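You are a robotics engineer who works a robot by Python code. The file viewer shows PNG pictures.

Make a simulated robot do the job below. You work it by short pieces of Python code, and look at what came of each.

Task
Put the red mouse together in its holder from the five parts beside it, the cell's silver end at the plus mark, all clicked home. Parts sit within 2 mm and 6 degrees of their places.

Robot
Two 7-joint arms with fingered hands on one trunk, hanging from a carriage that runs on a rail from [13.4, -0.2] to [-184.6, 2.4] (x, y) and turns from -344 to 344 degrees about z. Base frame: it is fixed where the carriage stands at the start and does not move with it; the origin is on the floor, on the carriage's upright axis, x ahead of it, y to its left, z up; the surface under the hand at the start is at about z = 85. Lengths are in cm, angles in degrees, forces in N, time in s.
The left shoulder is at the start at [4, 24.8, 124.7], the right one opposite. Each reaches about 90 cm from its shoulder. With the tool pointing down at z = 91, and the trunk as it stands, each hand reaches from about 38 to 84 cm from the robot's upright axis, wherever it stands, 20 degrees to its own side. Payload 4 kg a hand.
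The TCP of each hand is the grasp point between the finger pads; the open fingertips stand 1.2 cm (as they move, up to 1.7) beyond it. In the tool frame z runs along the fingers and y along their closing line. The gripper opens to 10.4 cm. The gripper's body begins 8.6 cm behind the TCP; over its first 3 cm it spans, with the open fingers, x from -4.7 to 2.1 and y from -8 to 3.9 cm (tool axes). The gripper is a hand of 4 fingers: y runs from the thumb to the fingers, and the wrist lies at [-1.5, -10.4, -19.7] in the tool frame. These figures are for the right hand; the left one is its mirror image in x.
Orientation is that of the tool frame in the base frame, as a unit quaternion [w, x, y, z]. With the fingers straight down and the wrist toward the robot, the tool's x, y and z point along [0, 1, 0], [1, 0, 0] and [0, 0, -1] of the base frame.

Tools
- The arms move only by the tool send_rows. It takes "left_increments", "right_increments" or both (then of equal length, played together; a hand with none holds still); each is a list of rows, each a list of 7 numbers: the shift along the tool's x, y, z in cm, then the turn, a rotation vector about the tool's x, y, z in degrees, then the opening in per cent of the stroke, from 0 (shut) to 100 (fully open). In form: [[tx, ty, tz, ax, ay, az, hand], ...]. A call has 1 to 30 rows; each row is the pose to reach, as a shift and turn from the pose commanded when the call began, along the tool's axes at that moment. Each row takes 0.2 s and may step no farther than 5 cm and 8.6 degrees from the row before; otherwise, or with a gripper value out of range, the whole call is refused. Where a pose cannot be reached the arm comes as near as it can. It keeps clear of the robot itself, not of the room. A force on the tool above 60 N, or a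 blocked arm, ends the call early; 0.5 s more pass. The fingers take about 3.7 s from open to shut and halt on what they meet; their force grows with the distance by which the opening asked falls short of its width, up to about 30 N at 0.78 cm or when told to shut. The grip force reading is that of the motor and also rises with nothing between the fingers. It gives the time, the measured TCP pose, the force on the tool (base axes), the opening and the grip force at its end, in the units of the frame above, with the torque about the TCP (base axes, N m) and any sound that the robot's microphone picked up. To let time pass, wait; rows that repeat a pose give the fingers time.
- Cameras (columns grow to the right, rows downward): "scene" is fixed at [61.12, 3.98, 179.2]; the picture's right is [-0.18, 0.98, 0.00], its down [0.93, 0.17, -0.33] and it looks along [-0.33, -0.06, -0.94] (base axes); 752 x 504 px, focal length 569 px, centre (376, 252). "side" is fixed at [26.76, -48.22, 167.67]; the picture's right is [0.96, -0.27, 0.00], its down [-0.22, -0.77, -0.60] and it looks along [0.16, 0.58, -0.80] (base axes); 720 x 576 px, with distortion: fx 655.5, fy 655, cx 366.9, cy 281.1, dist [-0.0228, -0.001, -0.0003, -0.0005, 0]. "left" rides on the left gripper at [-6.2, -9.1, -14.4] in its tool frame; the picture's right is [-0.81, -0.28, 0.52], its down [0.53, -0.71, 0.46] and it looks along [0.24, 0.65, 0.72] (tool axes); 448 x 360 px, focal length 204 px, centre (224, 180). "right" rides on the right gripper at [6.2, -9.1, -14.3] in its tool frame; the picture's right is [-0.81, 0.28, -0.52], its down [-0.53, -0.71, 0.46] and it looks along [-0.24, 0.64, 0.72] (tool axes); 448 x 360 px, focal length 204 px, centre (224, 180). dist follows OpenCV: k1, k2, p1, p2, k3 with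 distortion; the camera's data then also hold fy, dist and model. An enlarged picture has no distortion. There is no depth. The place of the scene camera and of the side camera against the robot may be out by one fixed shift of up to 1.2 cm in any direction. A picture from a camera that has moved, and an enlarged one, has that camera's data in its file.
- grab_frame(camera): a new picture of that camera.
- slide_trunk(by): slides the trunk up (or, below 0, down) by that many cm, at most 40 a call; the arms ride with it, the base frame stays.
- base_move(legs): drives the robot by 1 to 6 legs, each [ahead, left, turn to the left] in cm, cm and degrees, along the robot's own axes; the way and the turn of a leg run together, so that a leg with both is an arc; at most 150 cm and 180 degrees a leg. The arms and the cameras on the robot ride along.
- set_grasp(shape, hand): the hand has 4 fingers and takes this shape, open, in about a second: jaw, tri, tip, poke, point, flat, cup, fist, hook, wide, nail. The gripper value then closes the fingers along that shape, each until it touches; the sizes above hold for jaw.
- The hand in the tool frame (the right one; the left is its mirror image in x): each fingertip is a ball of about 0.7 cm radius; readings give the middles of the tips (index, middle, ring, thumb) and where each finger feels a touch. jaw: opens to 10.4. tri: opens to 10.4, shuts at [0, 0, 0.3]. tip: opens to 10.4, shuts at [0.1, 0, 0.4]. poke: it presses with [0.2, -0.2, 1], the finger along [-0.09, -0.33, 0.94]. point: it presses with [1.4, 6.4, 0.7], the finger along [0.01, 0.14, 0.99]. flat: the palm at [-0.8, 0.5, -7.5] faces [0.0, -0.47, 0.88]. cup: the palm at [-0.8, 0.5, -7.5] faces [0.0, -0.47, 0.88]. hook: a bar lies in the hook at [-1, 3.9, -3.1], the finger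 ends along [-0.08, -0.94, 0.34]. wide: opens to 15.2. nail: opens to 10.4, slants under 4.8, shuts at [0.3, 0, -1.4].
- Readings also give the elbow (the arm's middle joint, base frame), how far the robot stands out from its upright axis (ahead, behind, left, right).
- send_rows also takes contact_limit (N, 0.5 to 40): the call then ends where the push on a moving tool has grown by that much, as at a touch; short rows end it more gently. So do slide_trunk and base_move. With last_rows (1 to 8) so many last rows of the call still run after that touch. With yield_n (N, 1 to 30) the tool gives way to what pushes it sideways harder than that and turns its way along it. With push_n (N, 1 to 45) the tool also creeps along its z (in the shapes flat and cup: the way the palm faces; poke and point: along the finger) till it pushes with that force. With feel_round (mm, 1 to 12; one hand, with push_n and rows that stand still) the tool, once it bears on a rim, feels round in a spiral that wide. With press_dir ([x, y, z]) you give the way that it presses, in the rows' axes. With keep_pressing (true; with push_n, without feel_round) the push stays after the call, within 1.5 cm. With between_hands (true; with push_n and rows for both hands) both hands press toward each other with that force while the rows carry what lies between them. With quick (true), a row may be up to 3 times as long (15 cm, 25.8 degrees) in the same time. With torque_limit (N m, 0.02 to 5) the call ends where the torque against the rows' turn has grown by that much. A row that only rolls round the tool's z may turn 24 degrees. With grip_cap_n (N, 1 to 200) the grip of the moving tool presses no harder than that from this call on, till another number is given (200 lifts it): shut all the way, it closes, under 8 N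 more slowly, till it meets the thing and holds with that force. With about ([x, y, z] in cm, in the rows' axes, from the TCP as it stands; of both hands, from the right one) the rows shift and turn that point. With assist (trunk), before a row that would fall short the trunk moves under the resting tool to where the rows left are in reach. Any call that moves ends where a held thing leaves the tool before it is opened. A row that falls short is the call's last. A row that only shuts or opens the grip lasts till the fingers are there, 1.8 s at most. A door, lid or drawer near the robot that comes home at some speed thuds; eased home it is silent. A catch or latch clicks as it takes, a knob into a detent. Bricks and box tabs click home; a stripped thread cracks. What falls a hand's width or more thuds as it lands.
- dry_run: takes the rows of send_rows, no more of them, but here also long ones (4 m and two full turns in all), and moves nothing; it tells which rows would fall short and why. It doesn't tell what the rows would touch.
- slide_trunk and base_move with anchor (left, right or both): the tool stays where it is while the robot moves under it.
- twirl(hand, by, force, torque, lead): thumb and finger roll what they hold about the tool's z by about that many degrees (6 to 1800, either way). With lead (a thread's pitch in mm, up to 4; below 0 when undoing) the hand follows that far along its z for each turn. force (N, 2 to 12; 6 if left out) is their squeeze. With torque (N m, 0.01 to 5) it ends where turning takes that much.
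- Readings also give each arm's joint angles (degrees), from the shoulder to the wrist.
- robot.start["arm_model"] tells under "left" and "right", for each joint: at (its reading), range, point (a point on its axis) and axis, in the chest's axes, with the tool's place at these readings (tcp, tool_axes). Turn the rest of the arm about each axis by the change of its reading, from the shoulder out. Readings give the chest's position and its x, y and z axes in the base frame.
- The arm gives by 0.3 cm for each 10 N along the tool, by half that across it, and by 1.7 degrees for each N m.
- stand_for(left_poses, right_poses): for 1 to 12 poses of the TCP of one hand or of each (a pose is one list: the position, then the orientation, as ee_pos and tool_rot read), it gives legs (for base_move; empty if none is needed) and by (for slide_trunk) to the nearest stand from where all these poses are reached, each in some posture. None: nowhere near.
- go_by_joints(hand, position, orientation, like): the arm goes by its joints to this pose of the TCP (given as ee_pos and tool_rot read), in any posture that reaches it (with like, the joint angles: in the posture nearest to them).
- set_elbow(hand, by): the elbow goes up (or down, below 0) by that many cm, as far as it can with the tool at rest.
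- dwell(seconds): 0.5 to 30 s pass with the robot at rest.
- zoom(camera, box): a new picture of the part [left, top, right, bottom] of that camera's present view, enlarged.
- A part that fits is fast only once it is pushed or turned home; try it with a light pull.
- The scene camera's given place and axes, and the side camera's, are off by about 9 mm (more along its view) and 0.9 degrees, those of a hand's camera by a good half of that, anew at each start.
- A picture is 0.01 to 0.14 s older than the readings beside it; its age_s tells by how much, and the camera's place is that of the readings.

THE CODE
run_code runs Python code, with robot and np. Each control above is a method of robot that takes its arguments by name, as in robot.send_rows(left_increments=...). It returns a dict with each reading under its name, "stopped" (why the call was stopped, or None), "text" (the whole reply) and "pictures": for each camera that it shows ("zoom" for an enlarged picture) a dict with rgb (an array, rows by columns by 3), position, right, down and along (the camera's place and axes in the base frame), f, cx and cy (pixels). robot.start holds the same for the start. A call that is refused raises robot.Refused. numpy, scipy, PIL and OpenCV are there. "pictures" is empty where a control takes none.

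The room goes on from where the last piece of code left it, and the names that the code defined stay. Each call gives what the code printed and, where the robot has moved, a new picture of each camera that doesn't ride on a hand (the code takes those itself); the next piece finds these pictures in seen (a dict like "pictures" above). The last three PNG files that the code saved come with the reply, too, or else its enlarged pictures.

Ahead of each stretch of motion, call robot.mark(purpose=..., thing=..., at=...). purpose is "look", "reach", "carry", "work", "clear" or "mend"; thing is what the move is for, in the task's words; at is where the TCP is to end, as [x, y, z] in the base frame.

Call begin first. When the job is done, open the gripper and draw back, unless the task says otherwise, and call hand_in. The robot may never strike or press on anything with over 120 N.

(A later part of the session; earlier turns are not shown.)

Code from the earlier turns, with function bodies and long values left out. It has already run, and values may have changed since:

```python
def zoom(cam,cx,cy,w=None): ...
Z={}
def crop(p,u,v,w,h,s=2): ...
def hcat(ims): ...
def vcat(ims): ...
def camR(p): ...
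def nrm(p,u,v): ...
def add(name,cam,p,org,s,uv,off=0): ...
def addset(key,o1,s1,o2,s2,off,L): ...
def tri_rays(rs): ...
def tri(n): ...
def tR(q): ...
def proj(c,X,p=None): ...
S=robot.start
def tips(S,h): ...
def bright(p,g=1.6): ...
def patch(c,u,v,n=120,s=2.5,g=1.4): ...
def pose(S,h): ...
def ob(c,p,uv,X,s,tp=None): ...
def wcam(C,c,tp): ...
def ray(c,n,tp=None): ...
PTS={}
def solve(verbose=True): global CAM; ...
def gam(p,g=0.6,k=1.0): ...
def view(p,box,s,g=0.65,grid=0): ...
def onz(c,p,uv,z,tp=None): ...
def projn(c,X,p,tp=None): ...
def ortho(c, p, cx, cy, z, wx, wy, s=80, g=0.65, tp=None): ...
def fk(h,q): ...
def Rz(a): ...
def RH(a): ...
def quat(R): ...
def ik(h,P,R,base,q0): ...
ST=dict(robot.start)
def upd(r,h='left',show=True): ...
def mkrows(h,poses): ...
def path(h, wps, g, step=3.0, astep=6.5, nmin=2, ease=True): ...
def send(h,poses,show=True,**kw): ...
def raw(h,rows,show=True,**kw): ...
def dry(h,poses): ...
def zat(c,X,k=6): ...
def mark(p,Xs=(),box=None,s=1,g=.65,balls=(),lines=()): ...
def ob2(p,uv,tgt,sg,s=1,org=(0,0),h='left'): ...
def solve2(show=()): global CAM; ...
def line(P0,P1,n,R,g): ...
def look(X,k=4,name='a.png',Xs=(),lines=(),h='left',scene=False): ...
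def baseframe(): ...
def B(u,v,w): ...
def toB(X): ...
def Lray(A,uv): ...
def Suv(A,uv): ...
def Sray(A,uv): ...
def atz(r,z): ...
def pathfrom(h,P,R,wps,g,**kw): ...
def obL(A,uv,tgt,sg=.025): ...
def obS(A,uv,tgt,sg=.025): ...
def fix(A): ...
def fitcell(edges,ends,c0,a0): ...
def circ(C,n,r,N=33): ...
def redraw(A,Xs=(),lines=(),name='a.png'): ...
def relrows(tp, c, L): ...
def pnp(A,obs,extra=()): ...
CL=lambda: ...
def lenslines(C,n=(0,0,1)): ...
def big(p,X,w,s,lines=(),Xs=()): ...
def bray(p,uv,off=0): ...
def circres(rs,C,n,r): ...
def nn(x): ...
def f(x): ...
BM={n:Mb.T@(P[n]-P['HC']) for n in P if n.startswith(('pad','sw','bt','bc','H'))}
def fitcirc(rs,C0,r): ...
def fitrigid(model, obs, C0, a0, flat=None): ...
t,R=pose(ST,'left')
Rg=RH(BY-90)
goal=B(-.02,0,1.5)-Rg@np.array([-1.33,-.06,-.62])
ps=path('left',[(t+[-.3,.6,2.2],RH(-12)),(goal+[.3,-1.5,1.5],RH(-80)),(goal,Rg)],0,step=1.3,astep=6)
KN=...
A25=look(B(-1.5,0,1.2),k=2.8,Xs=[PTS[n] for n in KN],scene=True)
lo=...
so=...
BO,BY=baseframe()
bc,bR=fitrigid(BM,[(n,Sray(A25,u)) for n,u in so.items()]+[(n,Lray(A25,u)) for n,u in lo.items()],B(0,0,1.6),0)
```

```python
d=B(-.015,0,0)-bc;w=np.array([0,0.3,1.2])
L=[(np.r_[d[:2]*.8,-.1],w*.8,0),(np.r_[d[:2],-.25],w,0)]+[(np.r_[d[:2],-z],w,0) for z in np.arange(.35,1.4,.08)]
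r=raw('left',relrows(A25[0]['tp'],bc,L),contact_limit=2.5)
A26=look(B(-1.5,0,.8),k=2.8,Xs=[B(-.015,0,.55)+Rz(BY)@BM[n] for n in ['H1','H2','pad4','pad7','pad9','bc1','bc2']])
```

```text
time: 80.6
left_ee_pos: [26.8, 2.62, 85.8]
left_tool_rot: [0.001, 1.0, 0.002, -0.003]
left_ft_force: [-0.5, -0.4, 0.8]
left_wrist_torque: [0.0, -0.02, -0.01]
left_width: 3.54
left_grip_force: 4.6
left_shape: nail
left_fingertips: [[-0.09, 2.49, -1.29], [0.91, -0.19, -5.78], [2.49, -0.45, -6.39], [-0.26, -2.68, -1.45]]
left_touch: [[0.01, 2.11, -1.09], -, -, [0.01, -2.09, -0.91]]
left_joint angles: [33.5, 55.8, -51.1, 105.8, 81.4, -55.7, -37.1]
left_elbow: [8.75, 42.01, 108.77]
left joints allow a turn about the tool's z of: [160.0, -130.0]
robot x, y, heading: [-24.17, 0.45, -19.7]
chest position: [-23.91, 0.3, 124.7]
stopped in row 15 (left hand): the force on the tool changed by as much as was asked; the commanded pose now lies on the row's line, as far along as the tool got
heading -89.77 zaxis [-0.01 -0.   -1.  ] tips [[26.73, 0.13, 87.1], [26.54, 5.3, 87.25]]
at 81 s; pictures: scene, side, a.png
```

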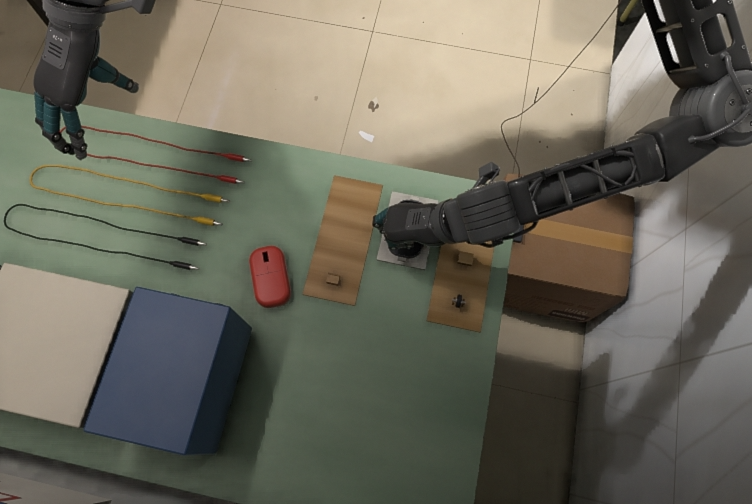

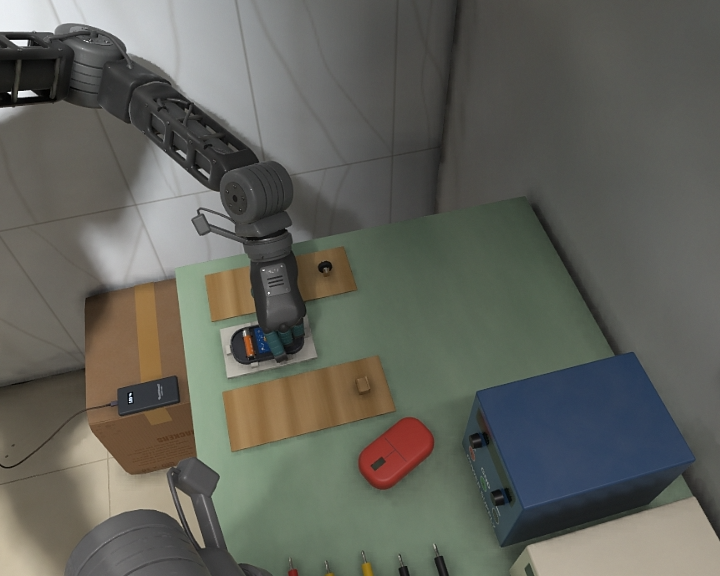

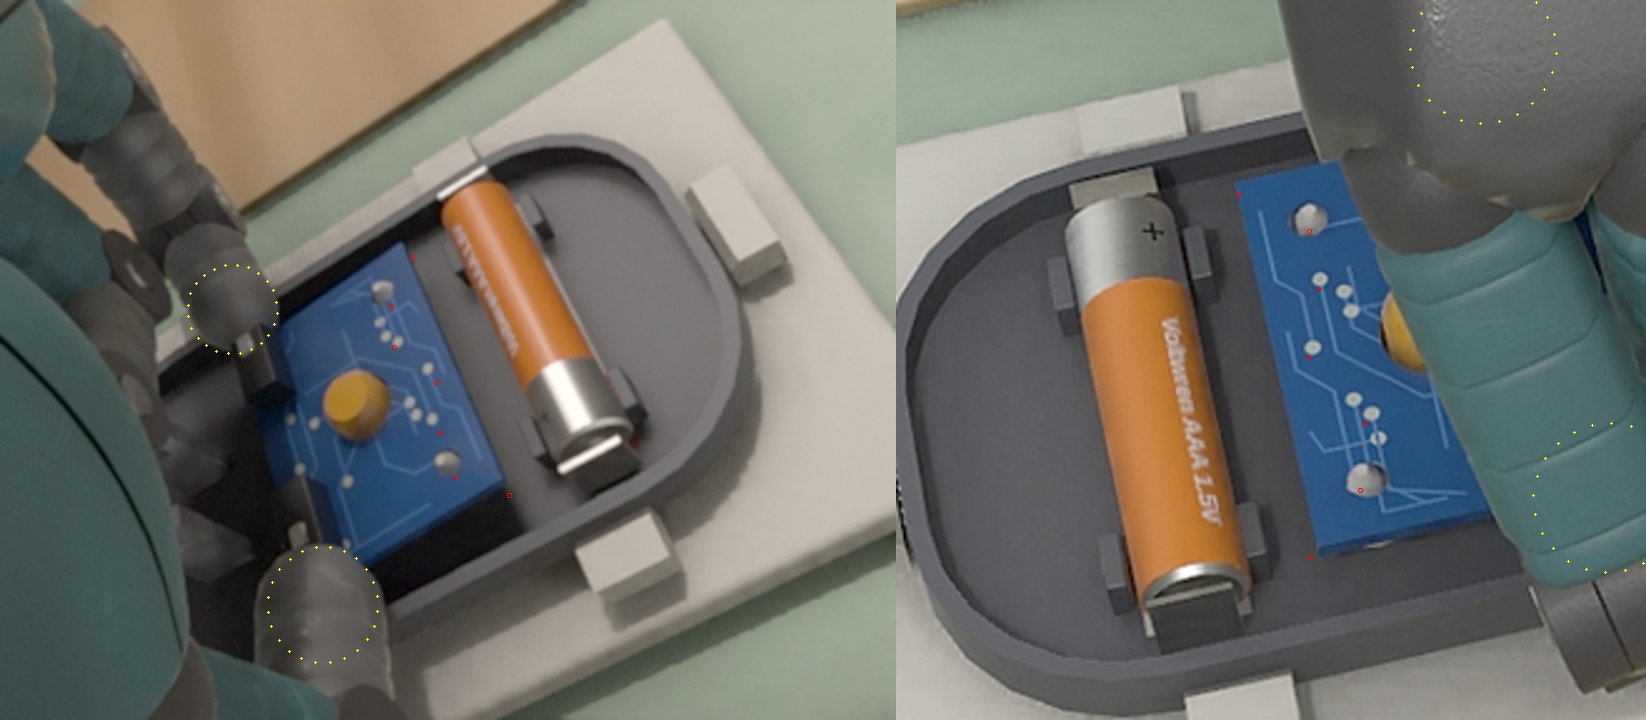

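```python
robot.mark(purpose='work',thing='board',at=list(map(float,B(0.2,-.1,-.1))))
r=raw('left',[[0,0,-.03,0,0,0,44],[0,0,-.03,0,0,0,44],[0,0,-.55,0,0,0,44],[-.3,0,-1.15,0,0,0,44],[-.8,0,-1.2,0,0,0,30],[-1.15,0,-1.2,0,0,0,14],[-1.15,0,-1.2,0,0,0,14]])
A27=look(B(-1.,0,.8),k=2.8,Xs=[B(-.015,0,.55)+Rz(BY)@BM[n] for n in ['H1','H2','pad4','pad7','pad9','bc1','bc2']],scene=True);print(toB(tips(ST,'left')[0]),toB(tips(ST,'left')[3]))
```

```text
time: 83.2
left_ee_pos: [25.77, 2.77, 86.99]
left_tool_rot: [0.001, 1.0, 0.002, -0.003]
left_ft_force: [-0.3, 0.6, 0.4]
left_wrist_torque: [-0.05, -0.01, 0.01]
left_width: 1.79
left_grip_force: 1.4
left_shape: nail
left_fingertips: [[-0.32, 1.45, -1.45], [0.94, -0.37, -4.74], [2.4, -0.66, -5.51], [-0.1, -1.74, -1.45]]
left_joint angles: [33.2, 57.4, -50.6, 109.2, 81.0, -55.9, -34.6]
left_elbow: [8.37, 43.23, 109.62]
left joints allow a turn about the tool's z of: [160.0, -120.0]
robot x, y, heading: [-24.17, 0.45, -19.7]
chest position: [-23.92, 0.3, 124.7]
heading -89.77 zaxis [-0.01 -0.   -1.  ] tips [[25.46, 1.32, 88.44], [25.67, 4.51, 88.44]]
[ 0.07 -1.41  2.53] [0.23 1.78 2.53]
at 83 s; pictures: scene, side, a.png, sa.png
```

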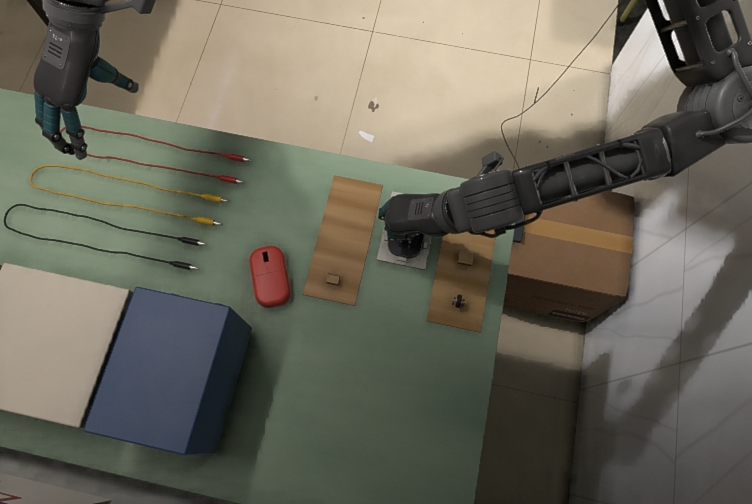

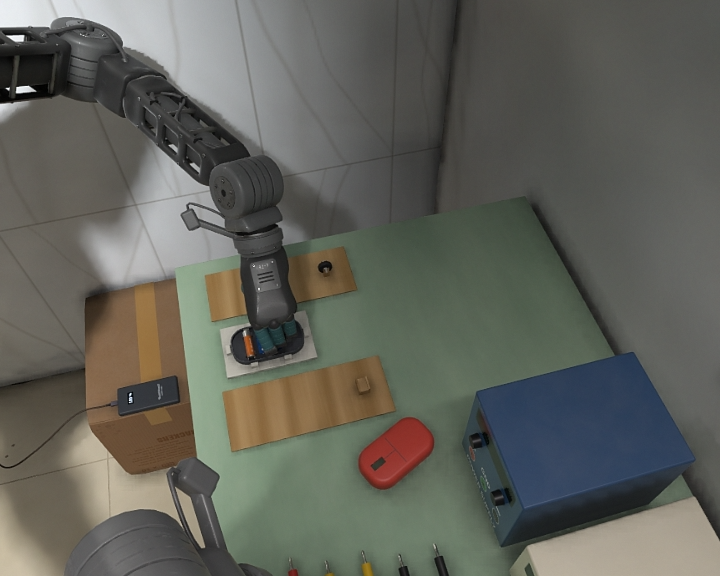

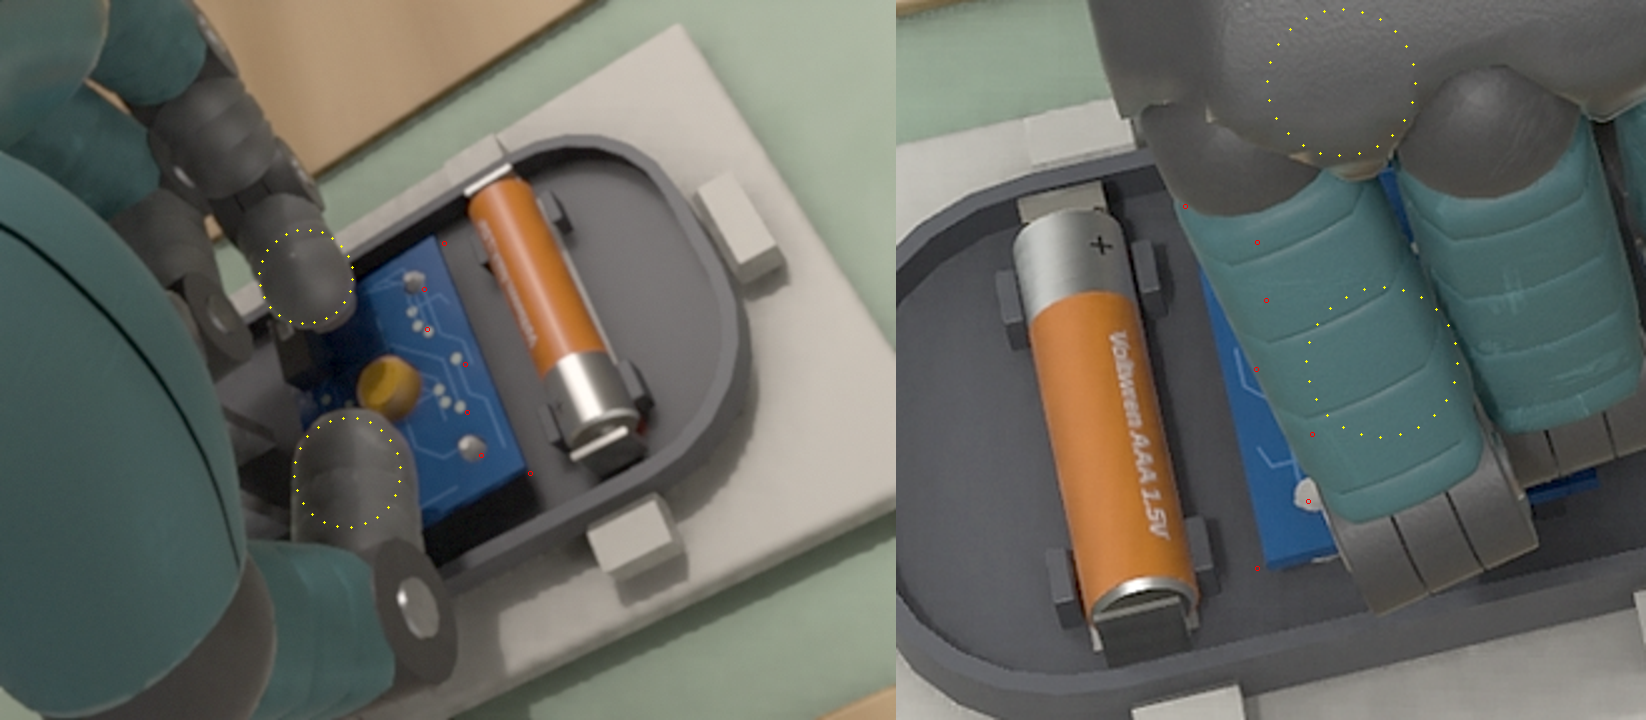

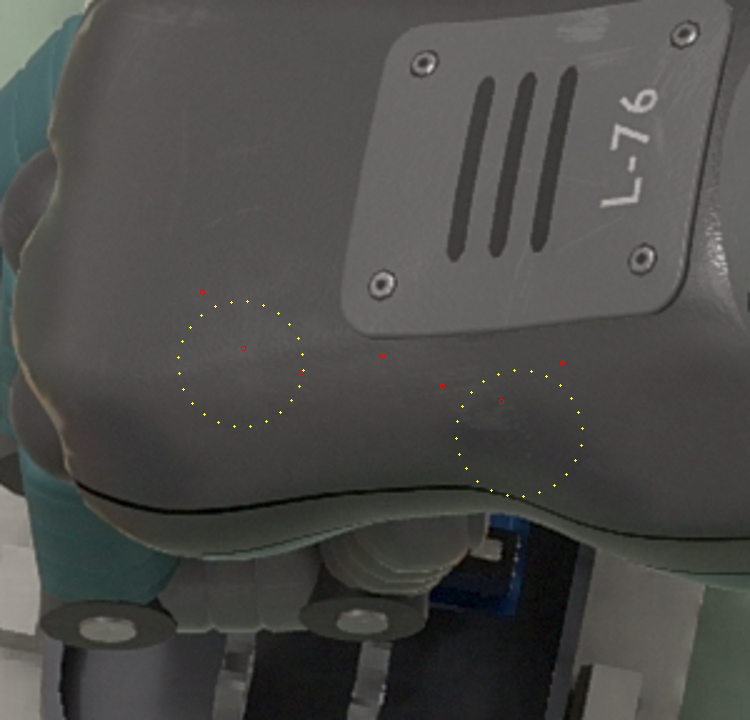

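```python
r=raw('left',[[-.08,.05,.4,0,0,0,14],[-.1,.05,.75,0,0,0,14]],show=False)
r=raw('left',[[0,0,0,0,0,0,14]]*7,push_n=14)
A28=look(B(-1.,0,.8),k=2.8,Xs=[B(-.015,0,.55)+Rz(BY)@BM[n] for n in ['H1','H2','pad4','pad7','pad9','bc1','bc2']]);print(toB(tips(ST,'left')[0]),toB(tips(ST,'left')[3]))
```

```text
time: 85.9
left_ee_pos: [25.62, 2.53, 85.81]
left_tool_rot: [0.005, 1.0, 0.0, -0.003]
left_ft_force: [-2.7, 0.7, 13.2]
left_mean force: [-1.64, 0.91, 11.59]
left_wrist_torque: [-0.03, 0.02, -0.08]
left_width: 1.44
left_grip_force: 0.1
left_shape: nail
left_fingertips: [[-0.28, 1.43, -1.43], [0.8, -0.38, -4.72], [2.4, -0.66, -5.51], [-0.17, -1.47, -1.48]]
left_touch: [[-0.59, 1.56, -0.68], -, -, [-0.12, -1.44, -0.78]]
left_joint angles: [32.1, 56.7, -51.1, 108.2, 80.5, -54.5, -35.7]
left_elbow: [8.32, 42.58, 109.12]
left joints allow a turn about the tool's z of: [160.0, -150.0]
robot x, y, heading: [-24.17, 0.45, -19.7]
chest position: [-23.88, 0.29, 124.7]
heard: snap
heading -90.0 zaxis [-0.01 -0.01 -1.  ] tips [[25.35, 1.11, 87.26], [25.46, 4.01, 87.28]]
[-0.04 -1.62  1.34] [0.02 1.28 1.36]
at 86 s; pictures: scene, side, a.png
```

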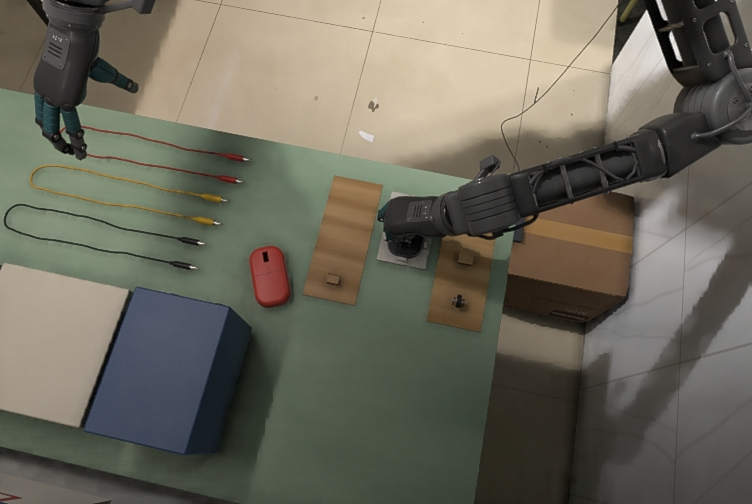

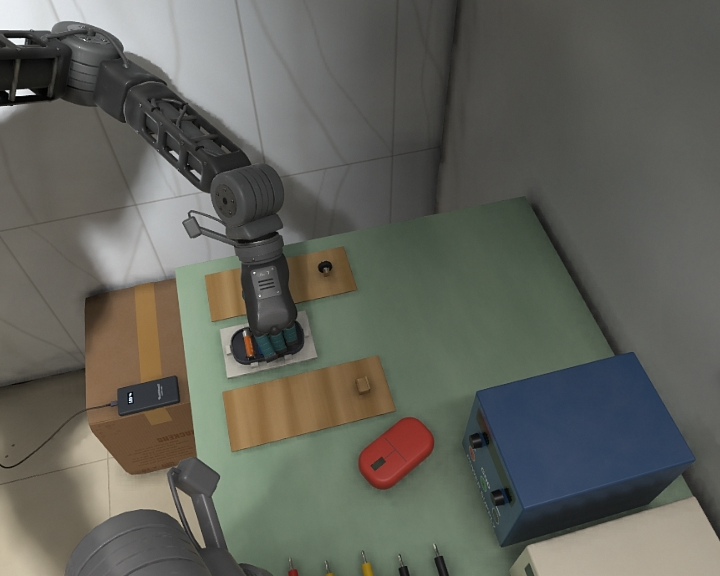

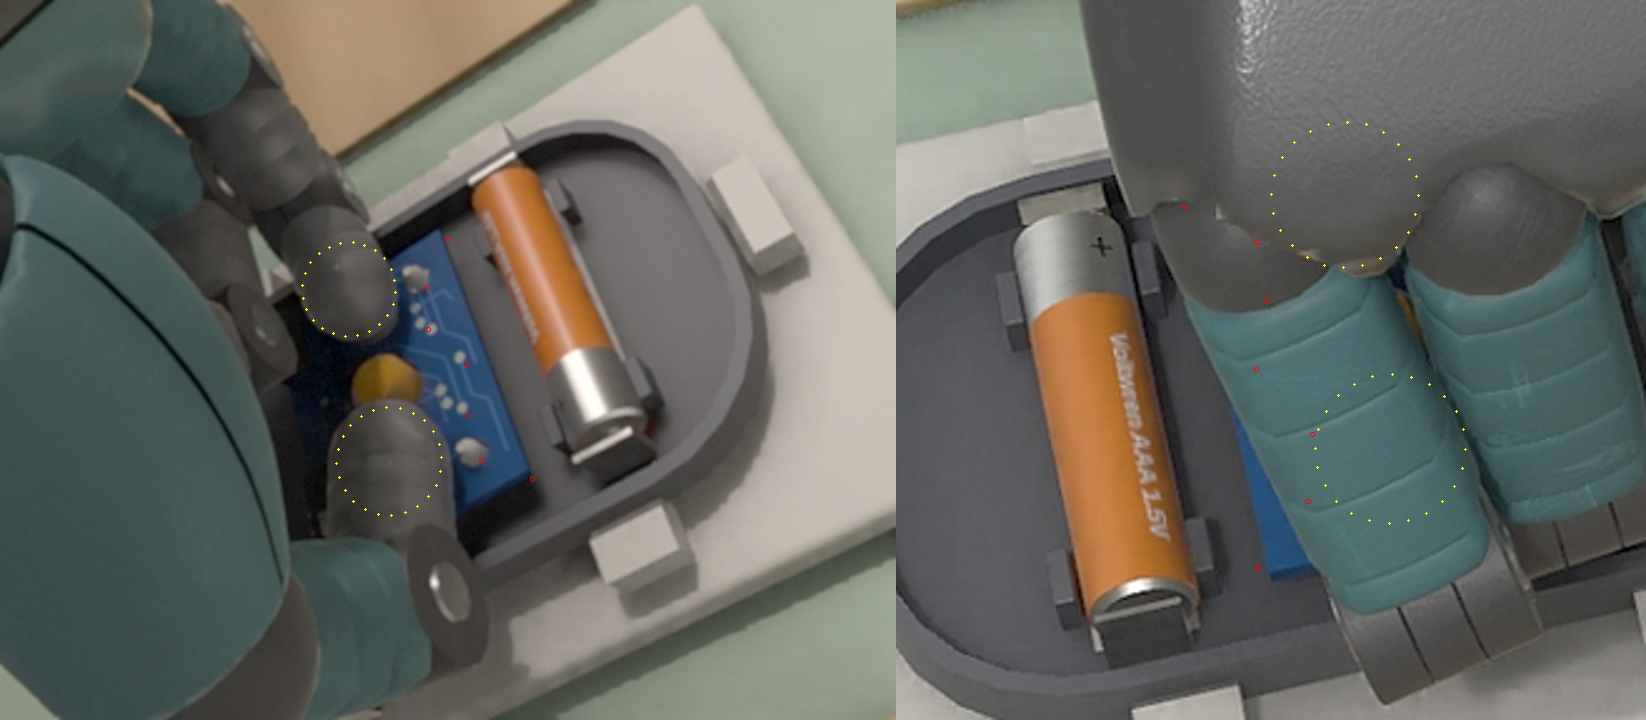

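```python
za=PTS['axle1'][2];a2=onz('scene',Z['wheel','scene'],(276+488/3.5,152+401/3.5),za);wc=(PTS['axle1']+a2)/2;print(wc,a2-PTS['axle1'])
print('block',onz('scene',S['pictures']['scene'],(466,259),86.2))
o,d_=ray('side',nrm(Z['base','side'],100+1345/3.5,120+476/3.5));y=B(3.1,-.75,0)[1];print('slot bottom',toB(o+d_*(y-o[1])/d_[1]))
t,R=pose(ST,'left');Rg=RH(-.6);G=wc+[0,0,1.3]-Rg@np.array([-.25,-.1,-1.47])
robot.mark(purpose='reach',thing='wheel',at=list(map(float,G-[0,0,1.2])))
ps=line(t,t+[0,0,1.6],2,R,14)+pathfrom('left',t+[0,0,1.6],R,[(t+[.8,.8,3.4],RH(-83)),(G+[-1,-1,2.4],RH(-7)),(G,Rg)],31,step=1.8,astep=7)
r=send('left',ps)
A29=look(wc+[0,0,.6],k=3.5,Xs=[PTS['axle1']])
ZB=[zat(c,B(0,0,.5)) for c in ['scene','side']]
vcat([ortho(p['c'],p,BO[0],BO[1],BO[2]+.55,12,7.5,100) for p in ZB]).save('b.png')
```

```text
[36.55 13.07 86.68] [0.02 2.2  0.  ]
block [29.   13.19 86.2 ]
slot bottom [ 3.1  -0.75  1.21]
time: 90.0
left_ee_pos: [36.58, 13.56, 85.86]
left_tool_rot: [-0.002, 0.711, 0.704, 0.005]
left_ft_force: [0.5, -0.3, 0.5]
left_wrist_torque: [0.02, 0.01, 0.0]
left_width: 3.15
left_grip_force: 0.0
left_shape: nail
left_fingertips: [[-0.24, 2.35, -1.39], [0.8, -0.38, -4.72], [2.4, -0.66, -5.51], [-0.19, -2.4, -1.44]]
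left_joint angles: [22.7, 56.8, -40.7, 111.5, 23.5, -71.6, 64.3]
left_elbow: [6.13, 43.58, 107.64]
left joints allow a turn about the tool's z of: [220.0, -60.0]
robot x, y, heading: [-24.17, 0.45, -19.7]
chest position: [-23.93, 0.3, 124.67]
heading -0.57 zaxis [ 0.    0.01 -1.  ] tips [[38.92, 13.28, 87.26], [34.17, 13.38, 87.29]]
at 90 s; pictures: scene, side, a.png, b.png
```

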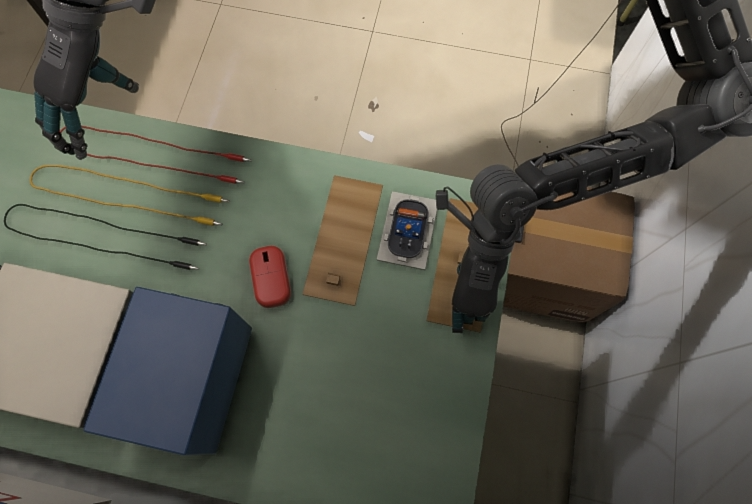

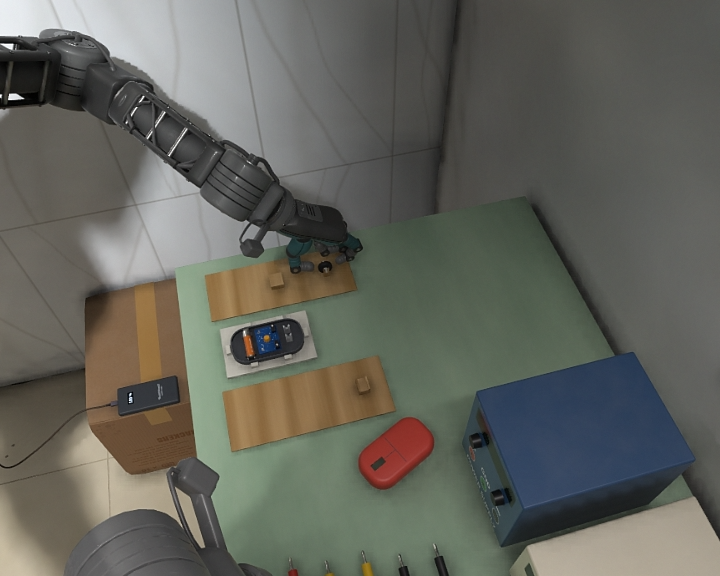

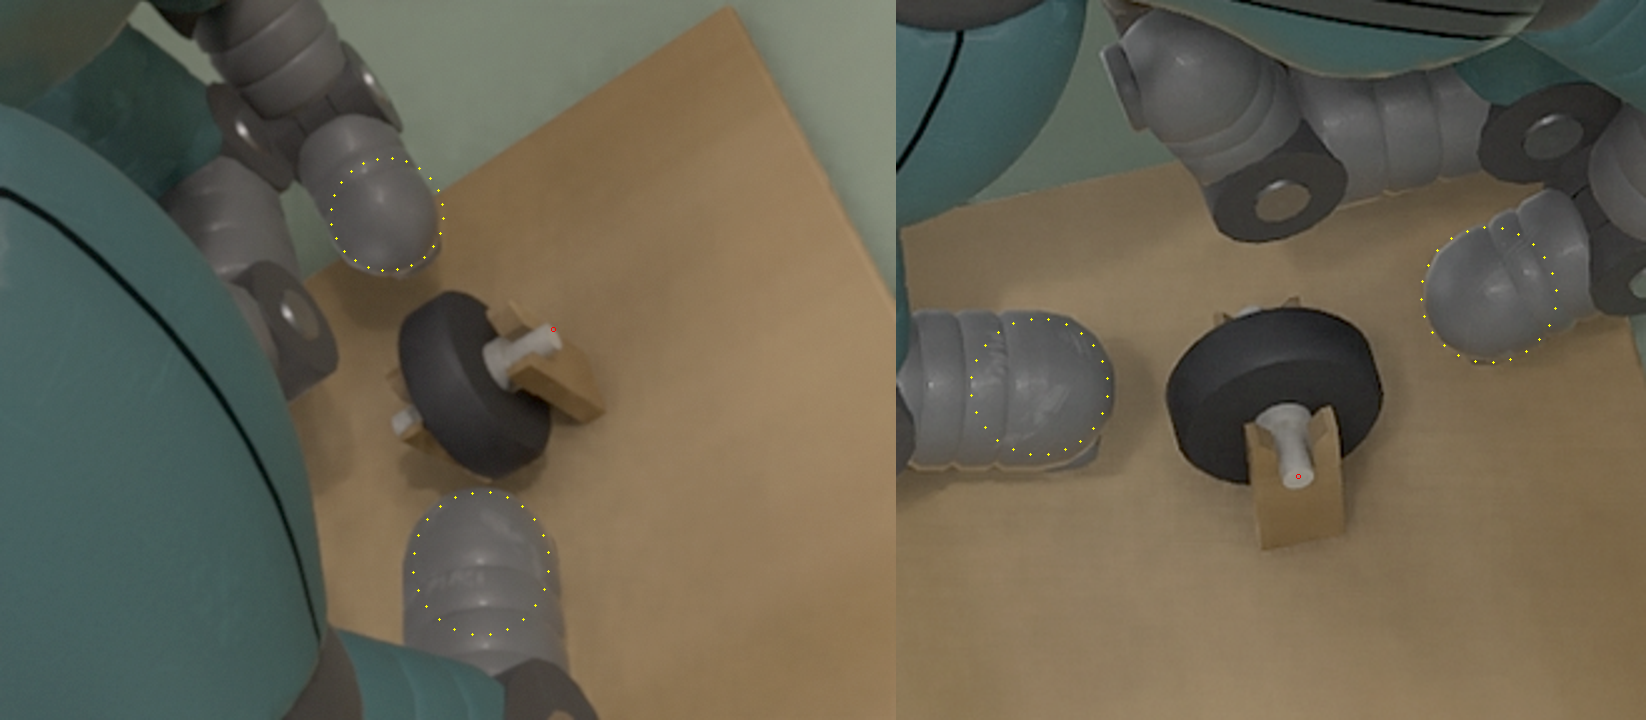

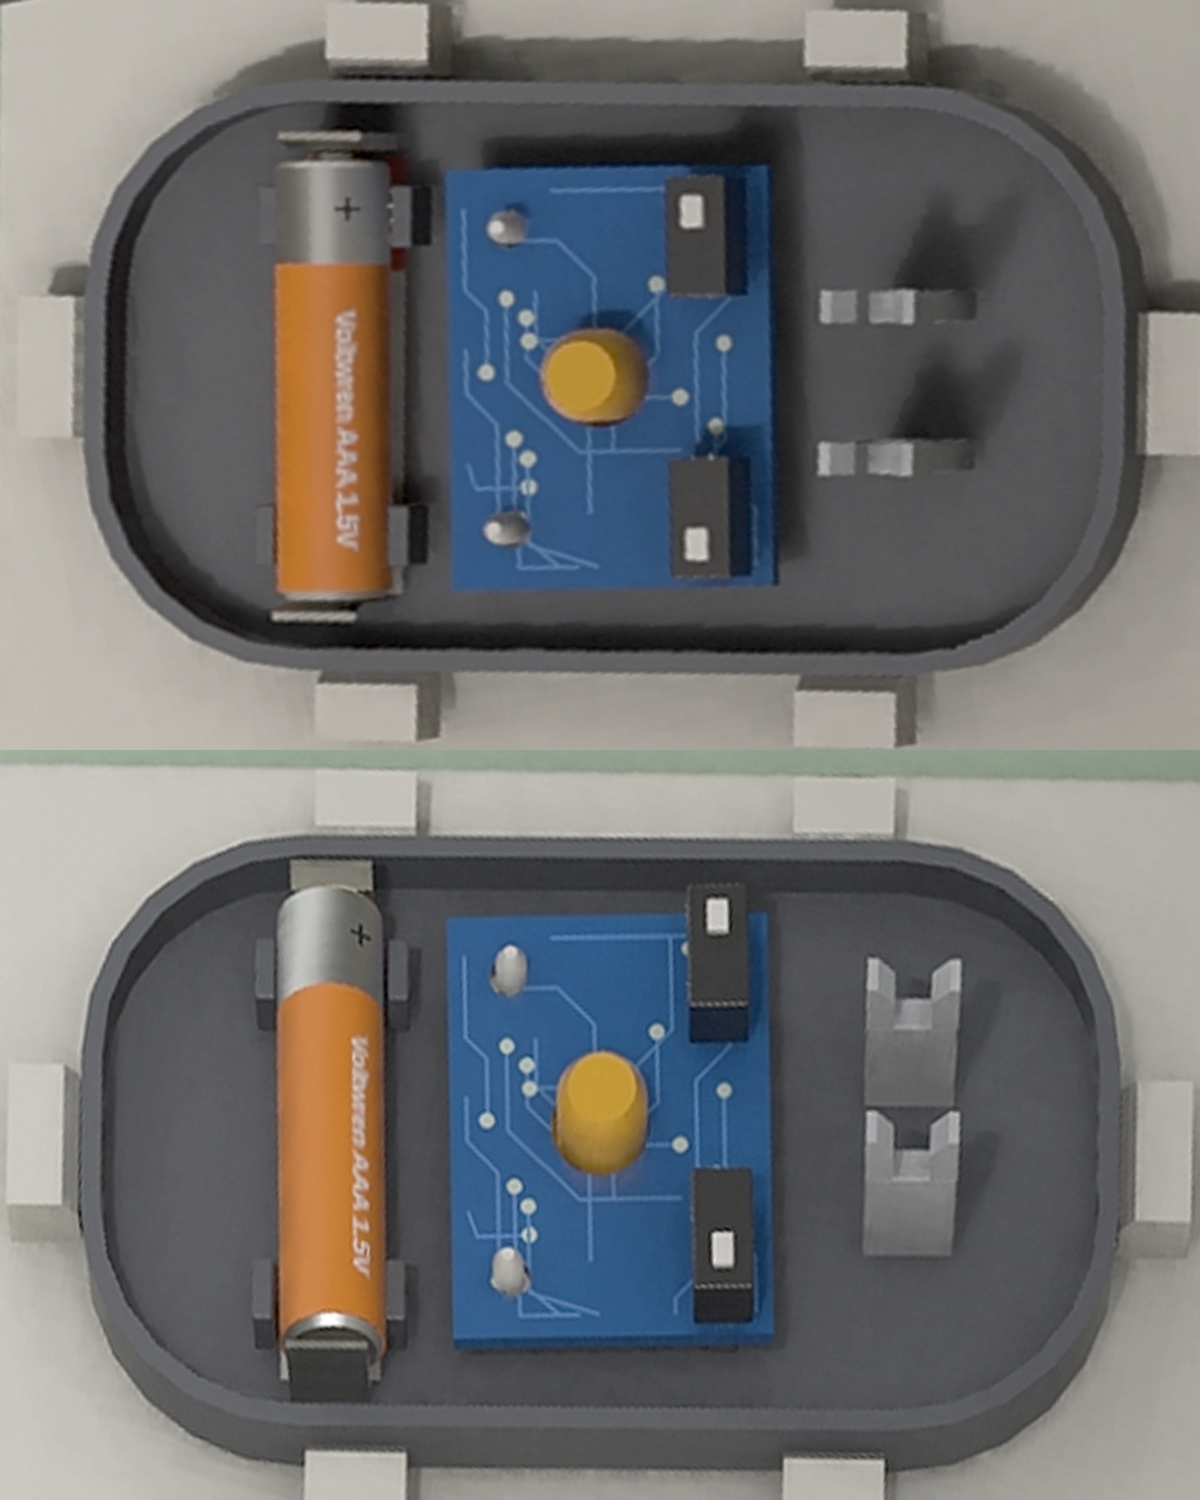

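```python
PTS['axle2']=a2
pnp(A29,dict(axle1=(556,337),axle2=(397,426),wb4=(730,7)))
t,R=A29[0]['tp'];g=R.T@(wc-t);print('wheel in tool',g)
for a,b in [((385,216),(1490,293)),((482,565),(1040,390))]:
    X,e=tri_rays([Lray(A29,a),Sray(A29,b)]);print(X,e,R.T@(X-t))
```

```text
pnp [ 0.05 -0.04  0.01 -0.16 -0.11  0.17] 0.053864585827663625
wheel in tool [-0.44 -0.08 -0.81]
[38.93 13.26 87.32] 0.00436365395458772 [-0.23  2.31 -1.44]
[34.16 13.3  87.35] 0.006145138480134887 [-0.22 -2.46 -1.5 ]
at 90 s; pictures: none, as the robot has not moved
```

```python
r=raw('left',[[-.08,0,.3,0,0,0,31],[-.12,0.02,.57,0,0,0,27],[-.12,0.02,.57,0,0,0,0]],grip_cap_n=4)
A30=look(wc+[0,0,.3],k=3.5,Xs=[PTS['axle1']])
```

```text
time: 92.1
left_ee_pos: [36.62, 13.33, 85.42]
left_tool_rot: [-0.002, 0.711, 0.704, 0.005]
left_ft_force: [-1.0, 0.6, 1.0]
left_wrist_torque: [0.03, 0.02, 0.01]
left_width: 1.7
left_grip_force: 3.9
left_shape: nail
left_fingertips: [[-0.29, 1.49, -1.33], [0.9, -0.43, -5.31], [2.52, -0.72, -6.17], [-0.26, -1.65, -1.52]]
left_touch: [[-0.26, 0.99, -1.36], -, -, [-0.21, -1.07, -1.49]]
left_joint angles: [22.5, 56.3, -41.0, 110.9, 22.9, -71.1, 64.4]
left_elbow: [5.65, 43.57, 107.58]
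left joints allow a turn about the tool's z of: [220.0, -120.0]
robot x, y, heading: [-24.17, 0.45, -19.7]
chest position: [-23.91, 0.31, 124.67]
heading -0.57 zaxis [ 0.    0.01 -1.  ] tips [[38.1, 13.01, 86.75], [34.96, 13.07, 86.93]]
at 92 s; pictures: scene, side, a.png
```

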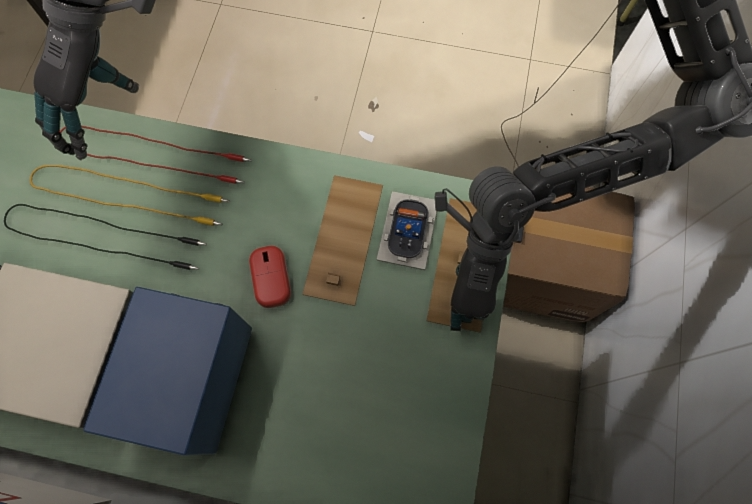

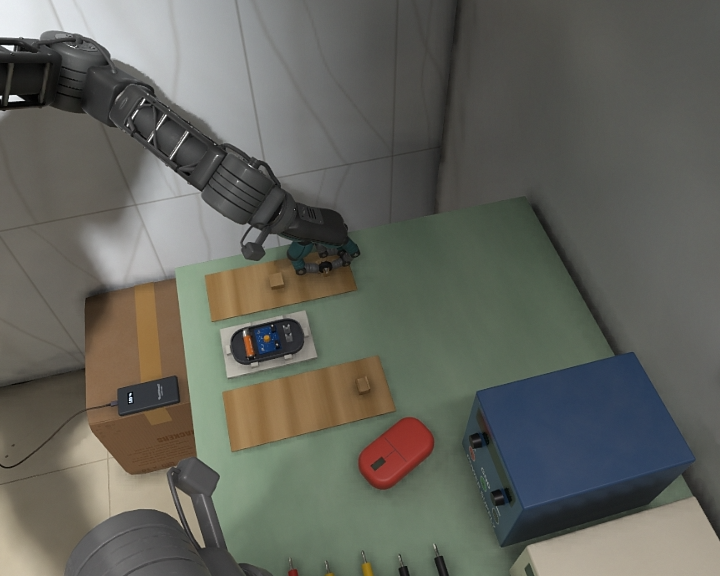

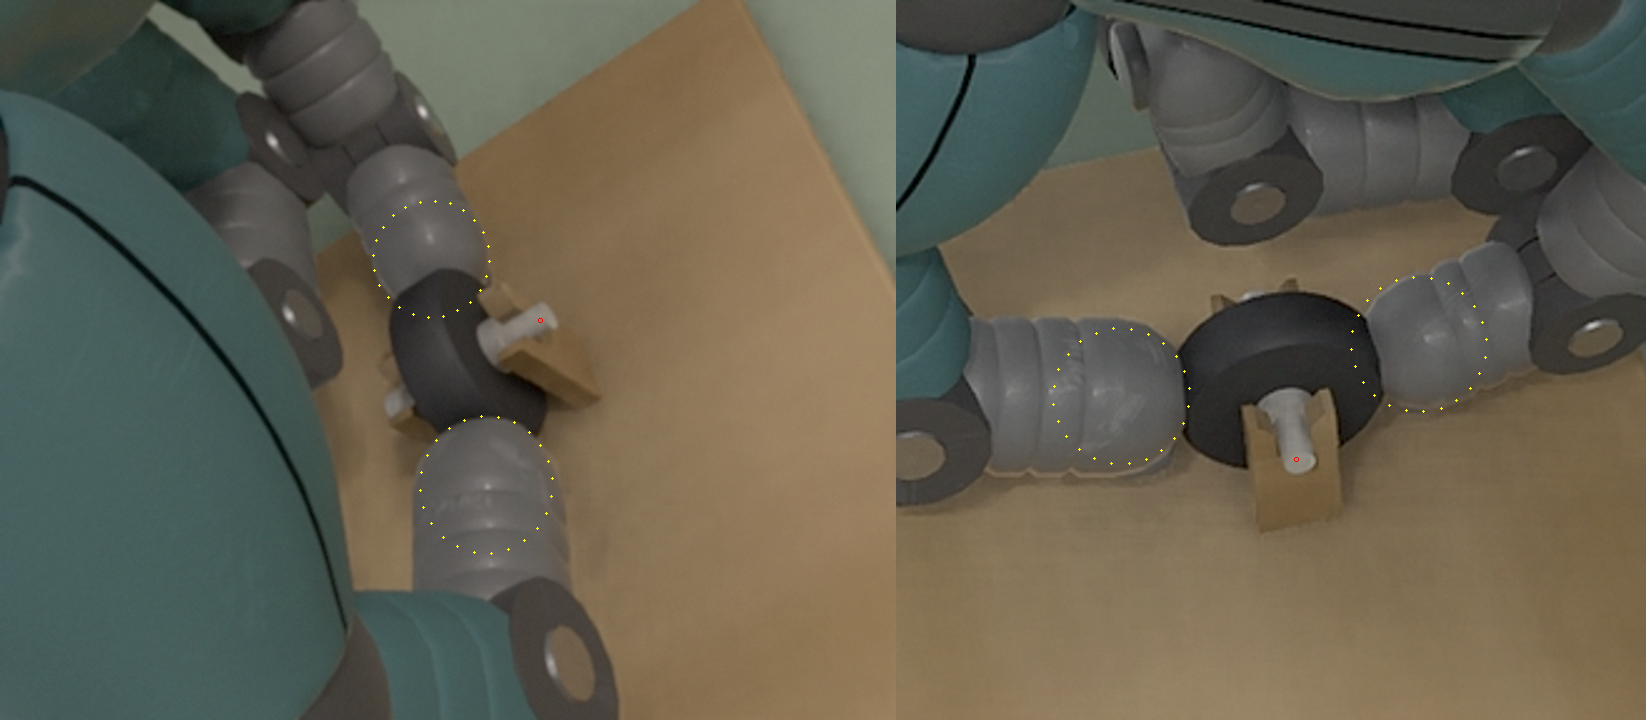

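```python
t,R=pose(ST,'left');Rg=Rz(-.3)@R
goal=B(3.13,0,3.1)-Rg@np.array([-.3,-.08,-1.35])
robot.mark(purpose='carry',thing='wheel',at=list(map(float,goal-[0,0,1.6])))
ps=line(t,t+[0,0,1.2],2,R,0)+pathfrom('left',t+[0,0,1.2],R,[(t+[-.2,-.3,2.6],R),(goal+[.6,.8,1.0],Rg),(goal,Rg)],0,step=1.5)
r=send('left',ps)
KN=['f1a','f1b','f2a','f2b','Ba3','Ba4','Bb1','Bb2','Bb3','Bf1','Bf4']
A31=look(B(3.1,-.8,2.2),k=3.3,Xs=[PTS[n] for n in KN],scene=True)
```

```text
time: 95.3
left_ee_pos: [28.68, 3.15, 87.62]
left_tool_rot: [-0.002, 0.711, 0.704, 0.006]
left_ft_force: [0.0, 0.8, 0.0]
left_wrist_torque: [0.03, -0.01, 0.0]
left_width: 1.7
left_grip_force: 3.9
left_shape: nail
left_fingertips: [[-0.32, 1.49, -1.4], [0.89, -0.32, -5.54], [2.46, -0.59, -6.14], [-0.26, -1.65, -1.52]]
left_touch: [[-0.29, 1.01, -1.35], -, -, [-0.31, -1.08, -1.57]]
left_joint angles: [26.0, 43.9, -48.5, 120.3, 12.9, -89.6, 71.7]
left_elbow: [6.93, 37.46, 103.25]
left joints allow a turn about the tool's z of: [240.0, -40.0]
robot x, y, heading: [-24.17, 0.45, -19.7]
chest position: [-23.92, 0.29, 124.63]
heading -0.57 zaxis [ 0.01  0.01 -1.  ] tips [[30.16, 2.8, 89.02], [27.02, 2.89, 89.13]]
at 95 s; pictures: scene, side, a.png, sa.png
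```

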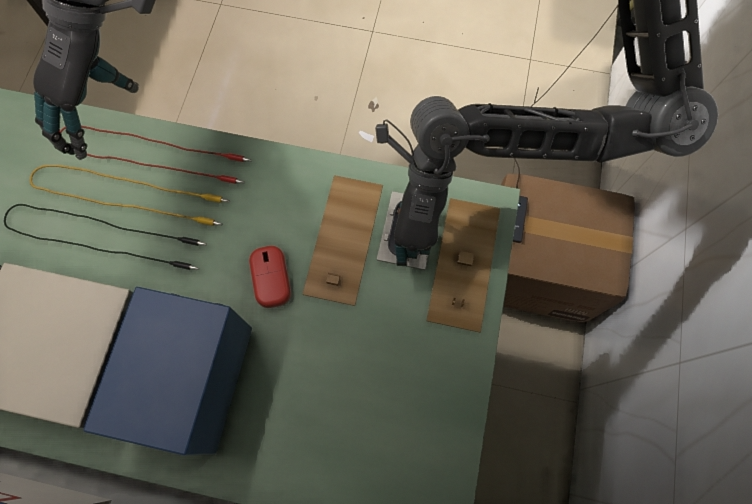

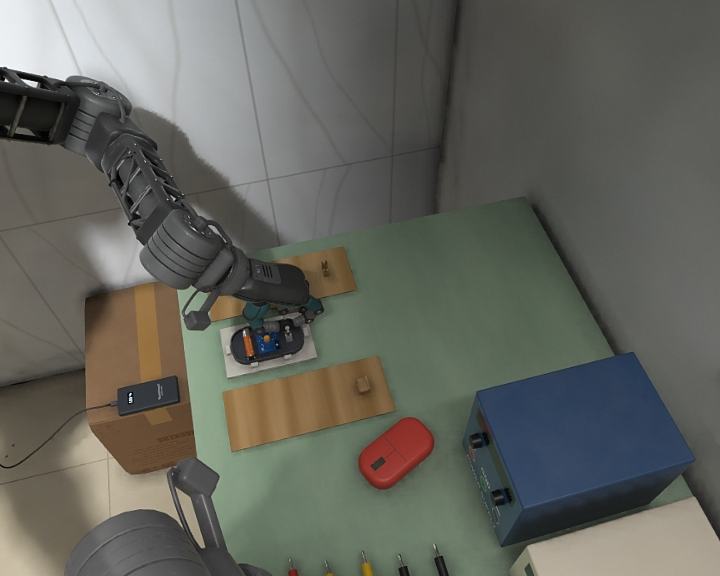

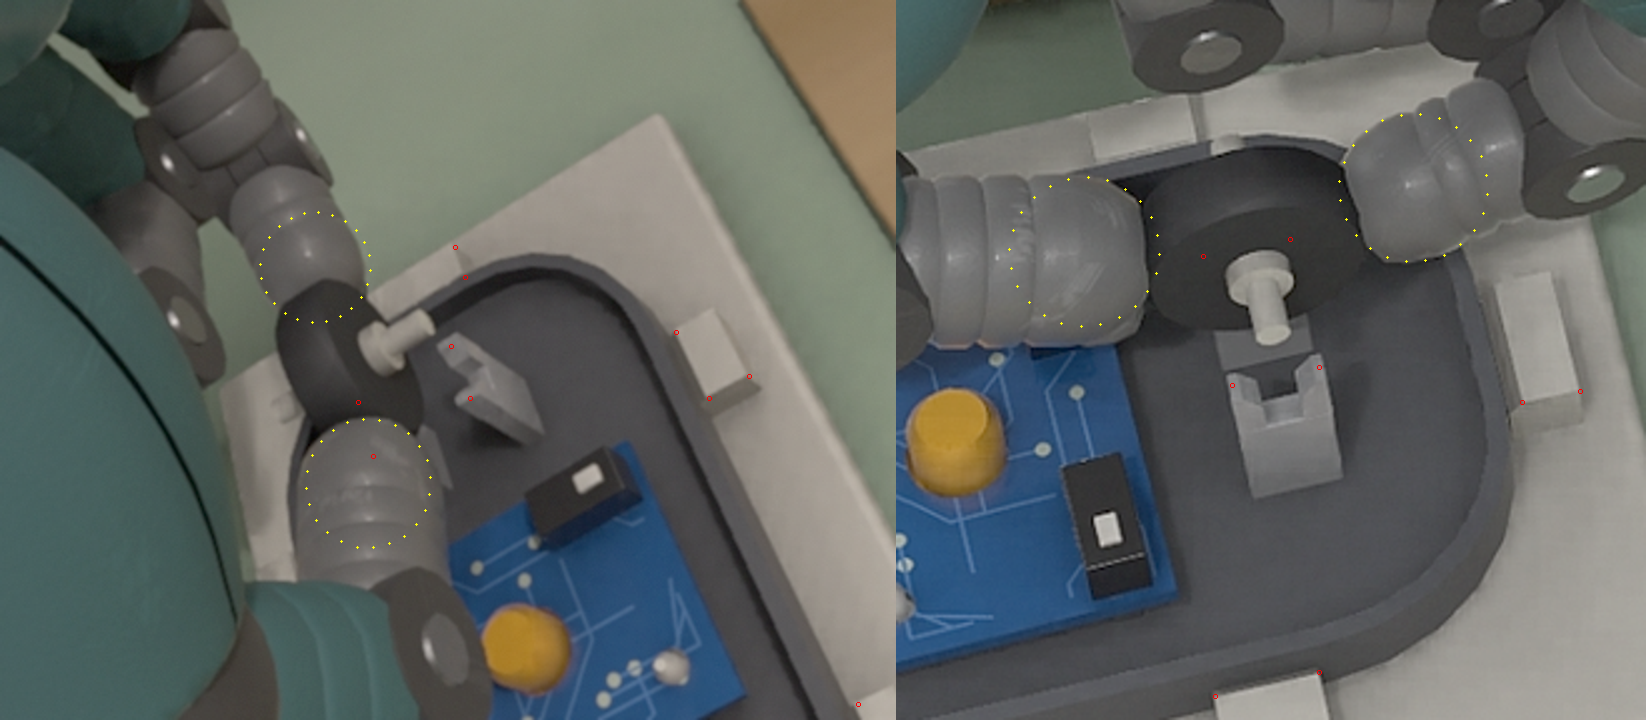

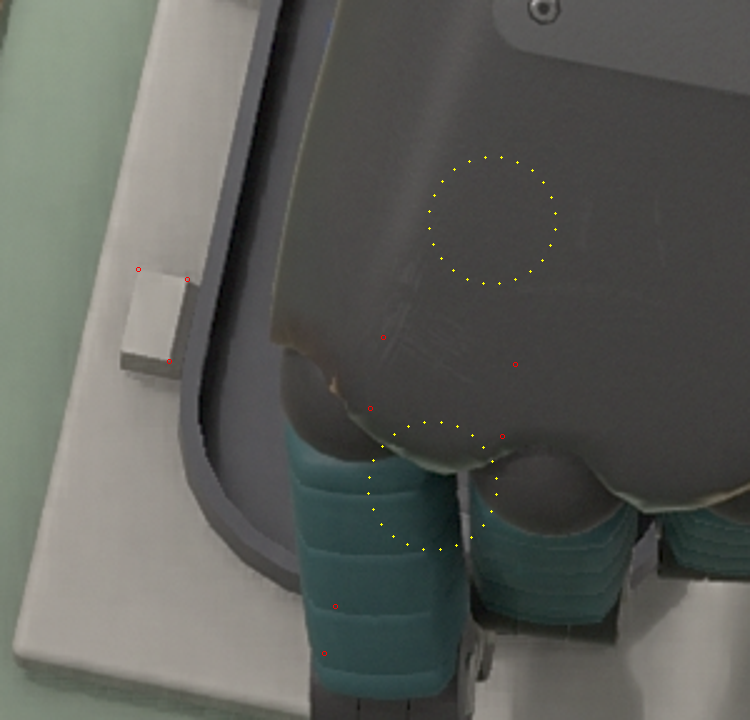

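```python
pnp(A31,dict(Bb1=(747,375),Bb2=(708,397),Bb3=(674,332),Bf4=(452,246),Ba3=(857,704)))
T2=lambda A,a,b:tri_rays([Lray(A,a),Sray(A,b)])
for n,a,b in [('end',(424,323),(1273,332)),('hub',(383,349),(1261,286)),('f1a',(464,397),(1234,385)),('f1b',(446,341),(1318,366)),('bt2',(588,478),(1108,528))]:
    X,e=T2(A31,a,b);print(n,toB(X),e)
ae=T2(A31,(424,323),(1273,332))[0];print('far',toB(atz(Sray(A31,(1226,149)),ae[2])))
```

```text
pnp [ 0.01 -0.01 -0.07 -0.    0.03 -0.05] 0.01055635474021388
end [ 3.15 -1.03  3.01] 0.00029269140121456264
hub [ 3.15 -0.44  2.98] 0.0317839473815913
f1a [ 2.71 -0.74  1.85] 0.015359791441763518
f1b [ 3.52 -0.78  1.89] 0.011568932937807221
bt2 [ 1.26 -1.65  1.29] 0.005224108803098566
far [3.1  1.11 3.01]
at 95 s; pictures: none, as the robot has not moved
```

```python
wc=B(3.125,.07,3.0);d=B(3.115,-.01,0)-wc;w=np.array([0,0,-.8])
L=[(np.r_[d[:2],-.3],w,0),(np.r_[d[:2],-.6],w,0)]+[(np.r_[d[:2],-z],w,0) for z in np.arange(.8,1.8,.08)]
r=raw('left',relrows(A31[0]['tp'],wc,L),contact_limit=2.5)
A32=look(B(3.1,-.8,1.5),k=3.3,Xs=[B(3.115,-1.11,1.37)])
```

```text
time: 98.4
left_ee_pos: [28.61, 2.93, 86.21]
left_tool_rot: [-0.001, 0.716, 0.698, 0.004]
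left_ft_force: [-0.2, 0.4, 2.1]
left_wrist_torque: [-0.05, -0.01, -0.01]
left_width: 1.77
left_grip_force: 3.8
left_shape: nail
left_fingertips: [[-0.32, 1.49, -1.4], [0.89, -0.32, -5.54], [2.46, -0.59, -6.14], [-0.26, -1.65, -1.52]]
left_touch: [[-0.34, 0.97, -1.39], -, -, [-0.32, -1.02, -1.44]]
left_joint angles: [25.1, 43.8, -49.2, 119.0, 11.9, -87.2, 71.4]
left_elbow: [6.99, 37.74, 102.86]
left joints allow a turn about the tool's z of: [240.0, -40.0]
robot x, y, heading: [-24.17, 0.45, -19.7]
chest position: [-23.91, 0.3, 124.63]
stopped in row 13 (left hand): the force on the tool changed by as much as was asked; the commanded pose now lies on the row's line, as far along as the tool got
heading -1.46 zaxis [ 0.    0.01 -1.  ] tips [[30.09, 2.56, 87.61], [26.95, 2.7, 87.72]]
at 98 s; pictures: scene, side, a.png
```

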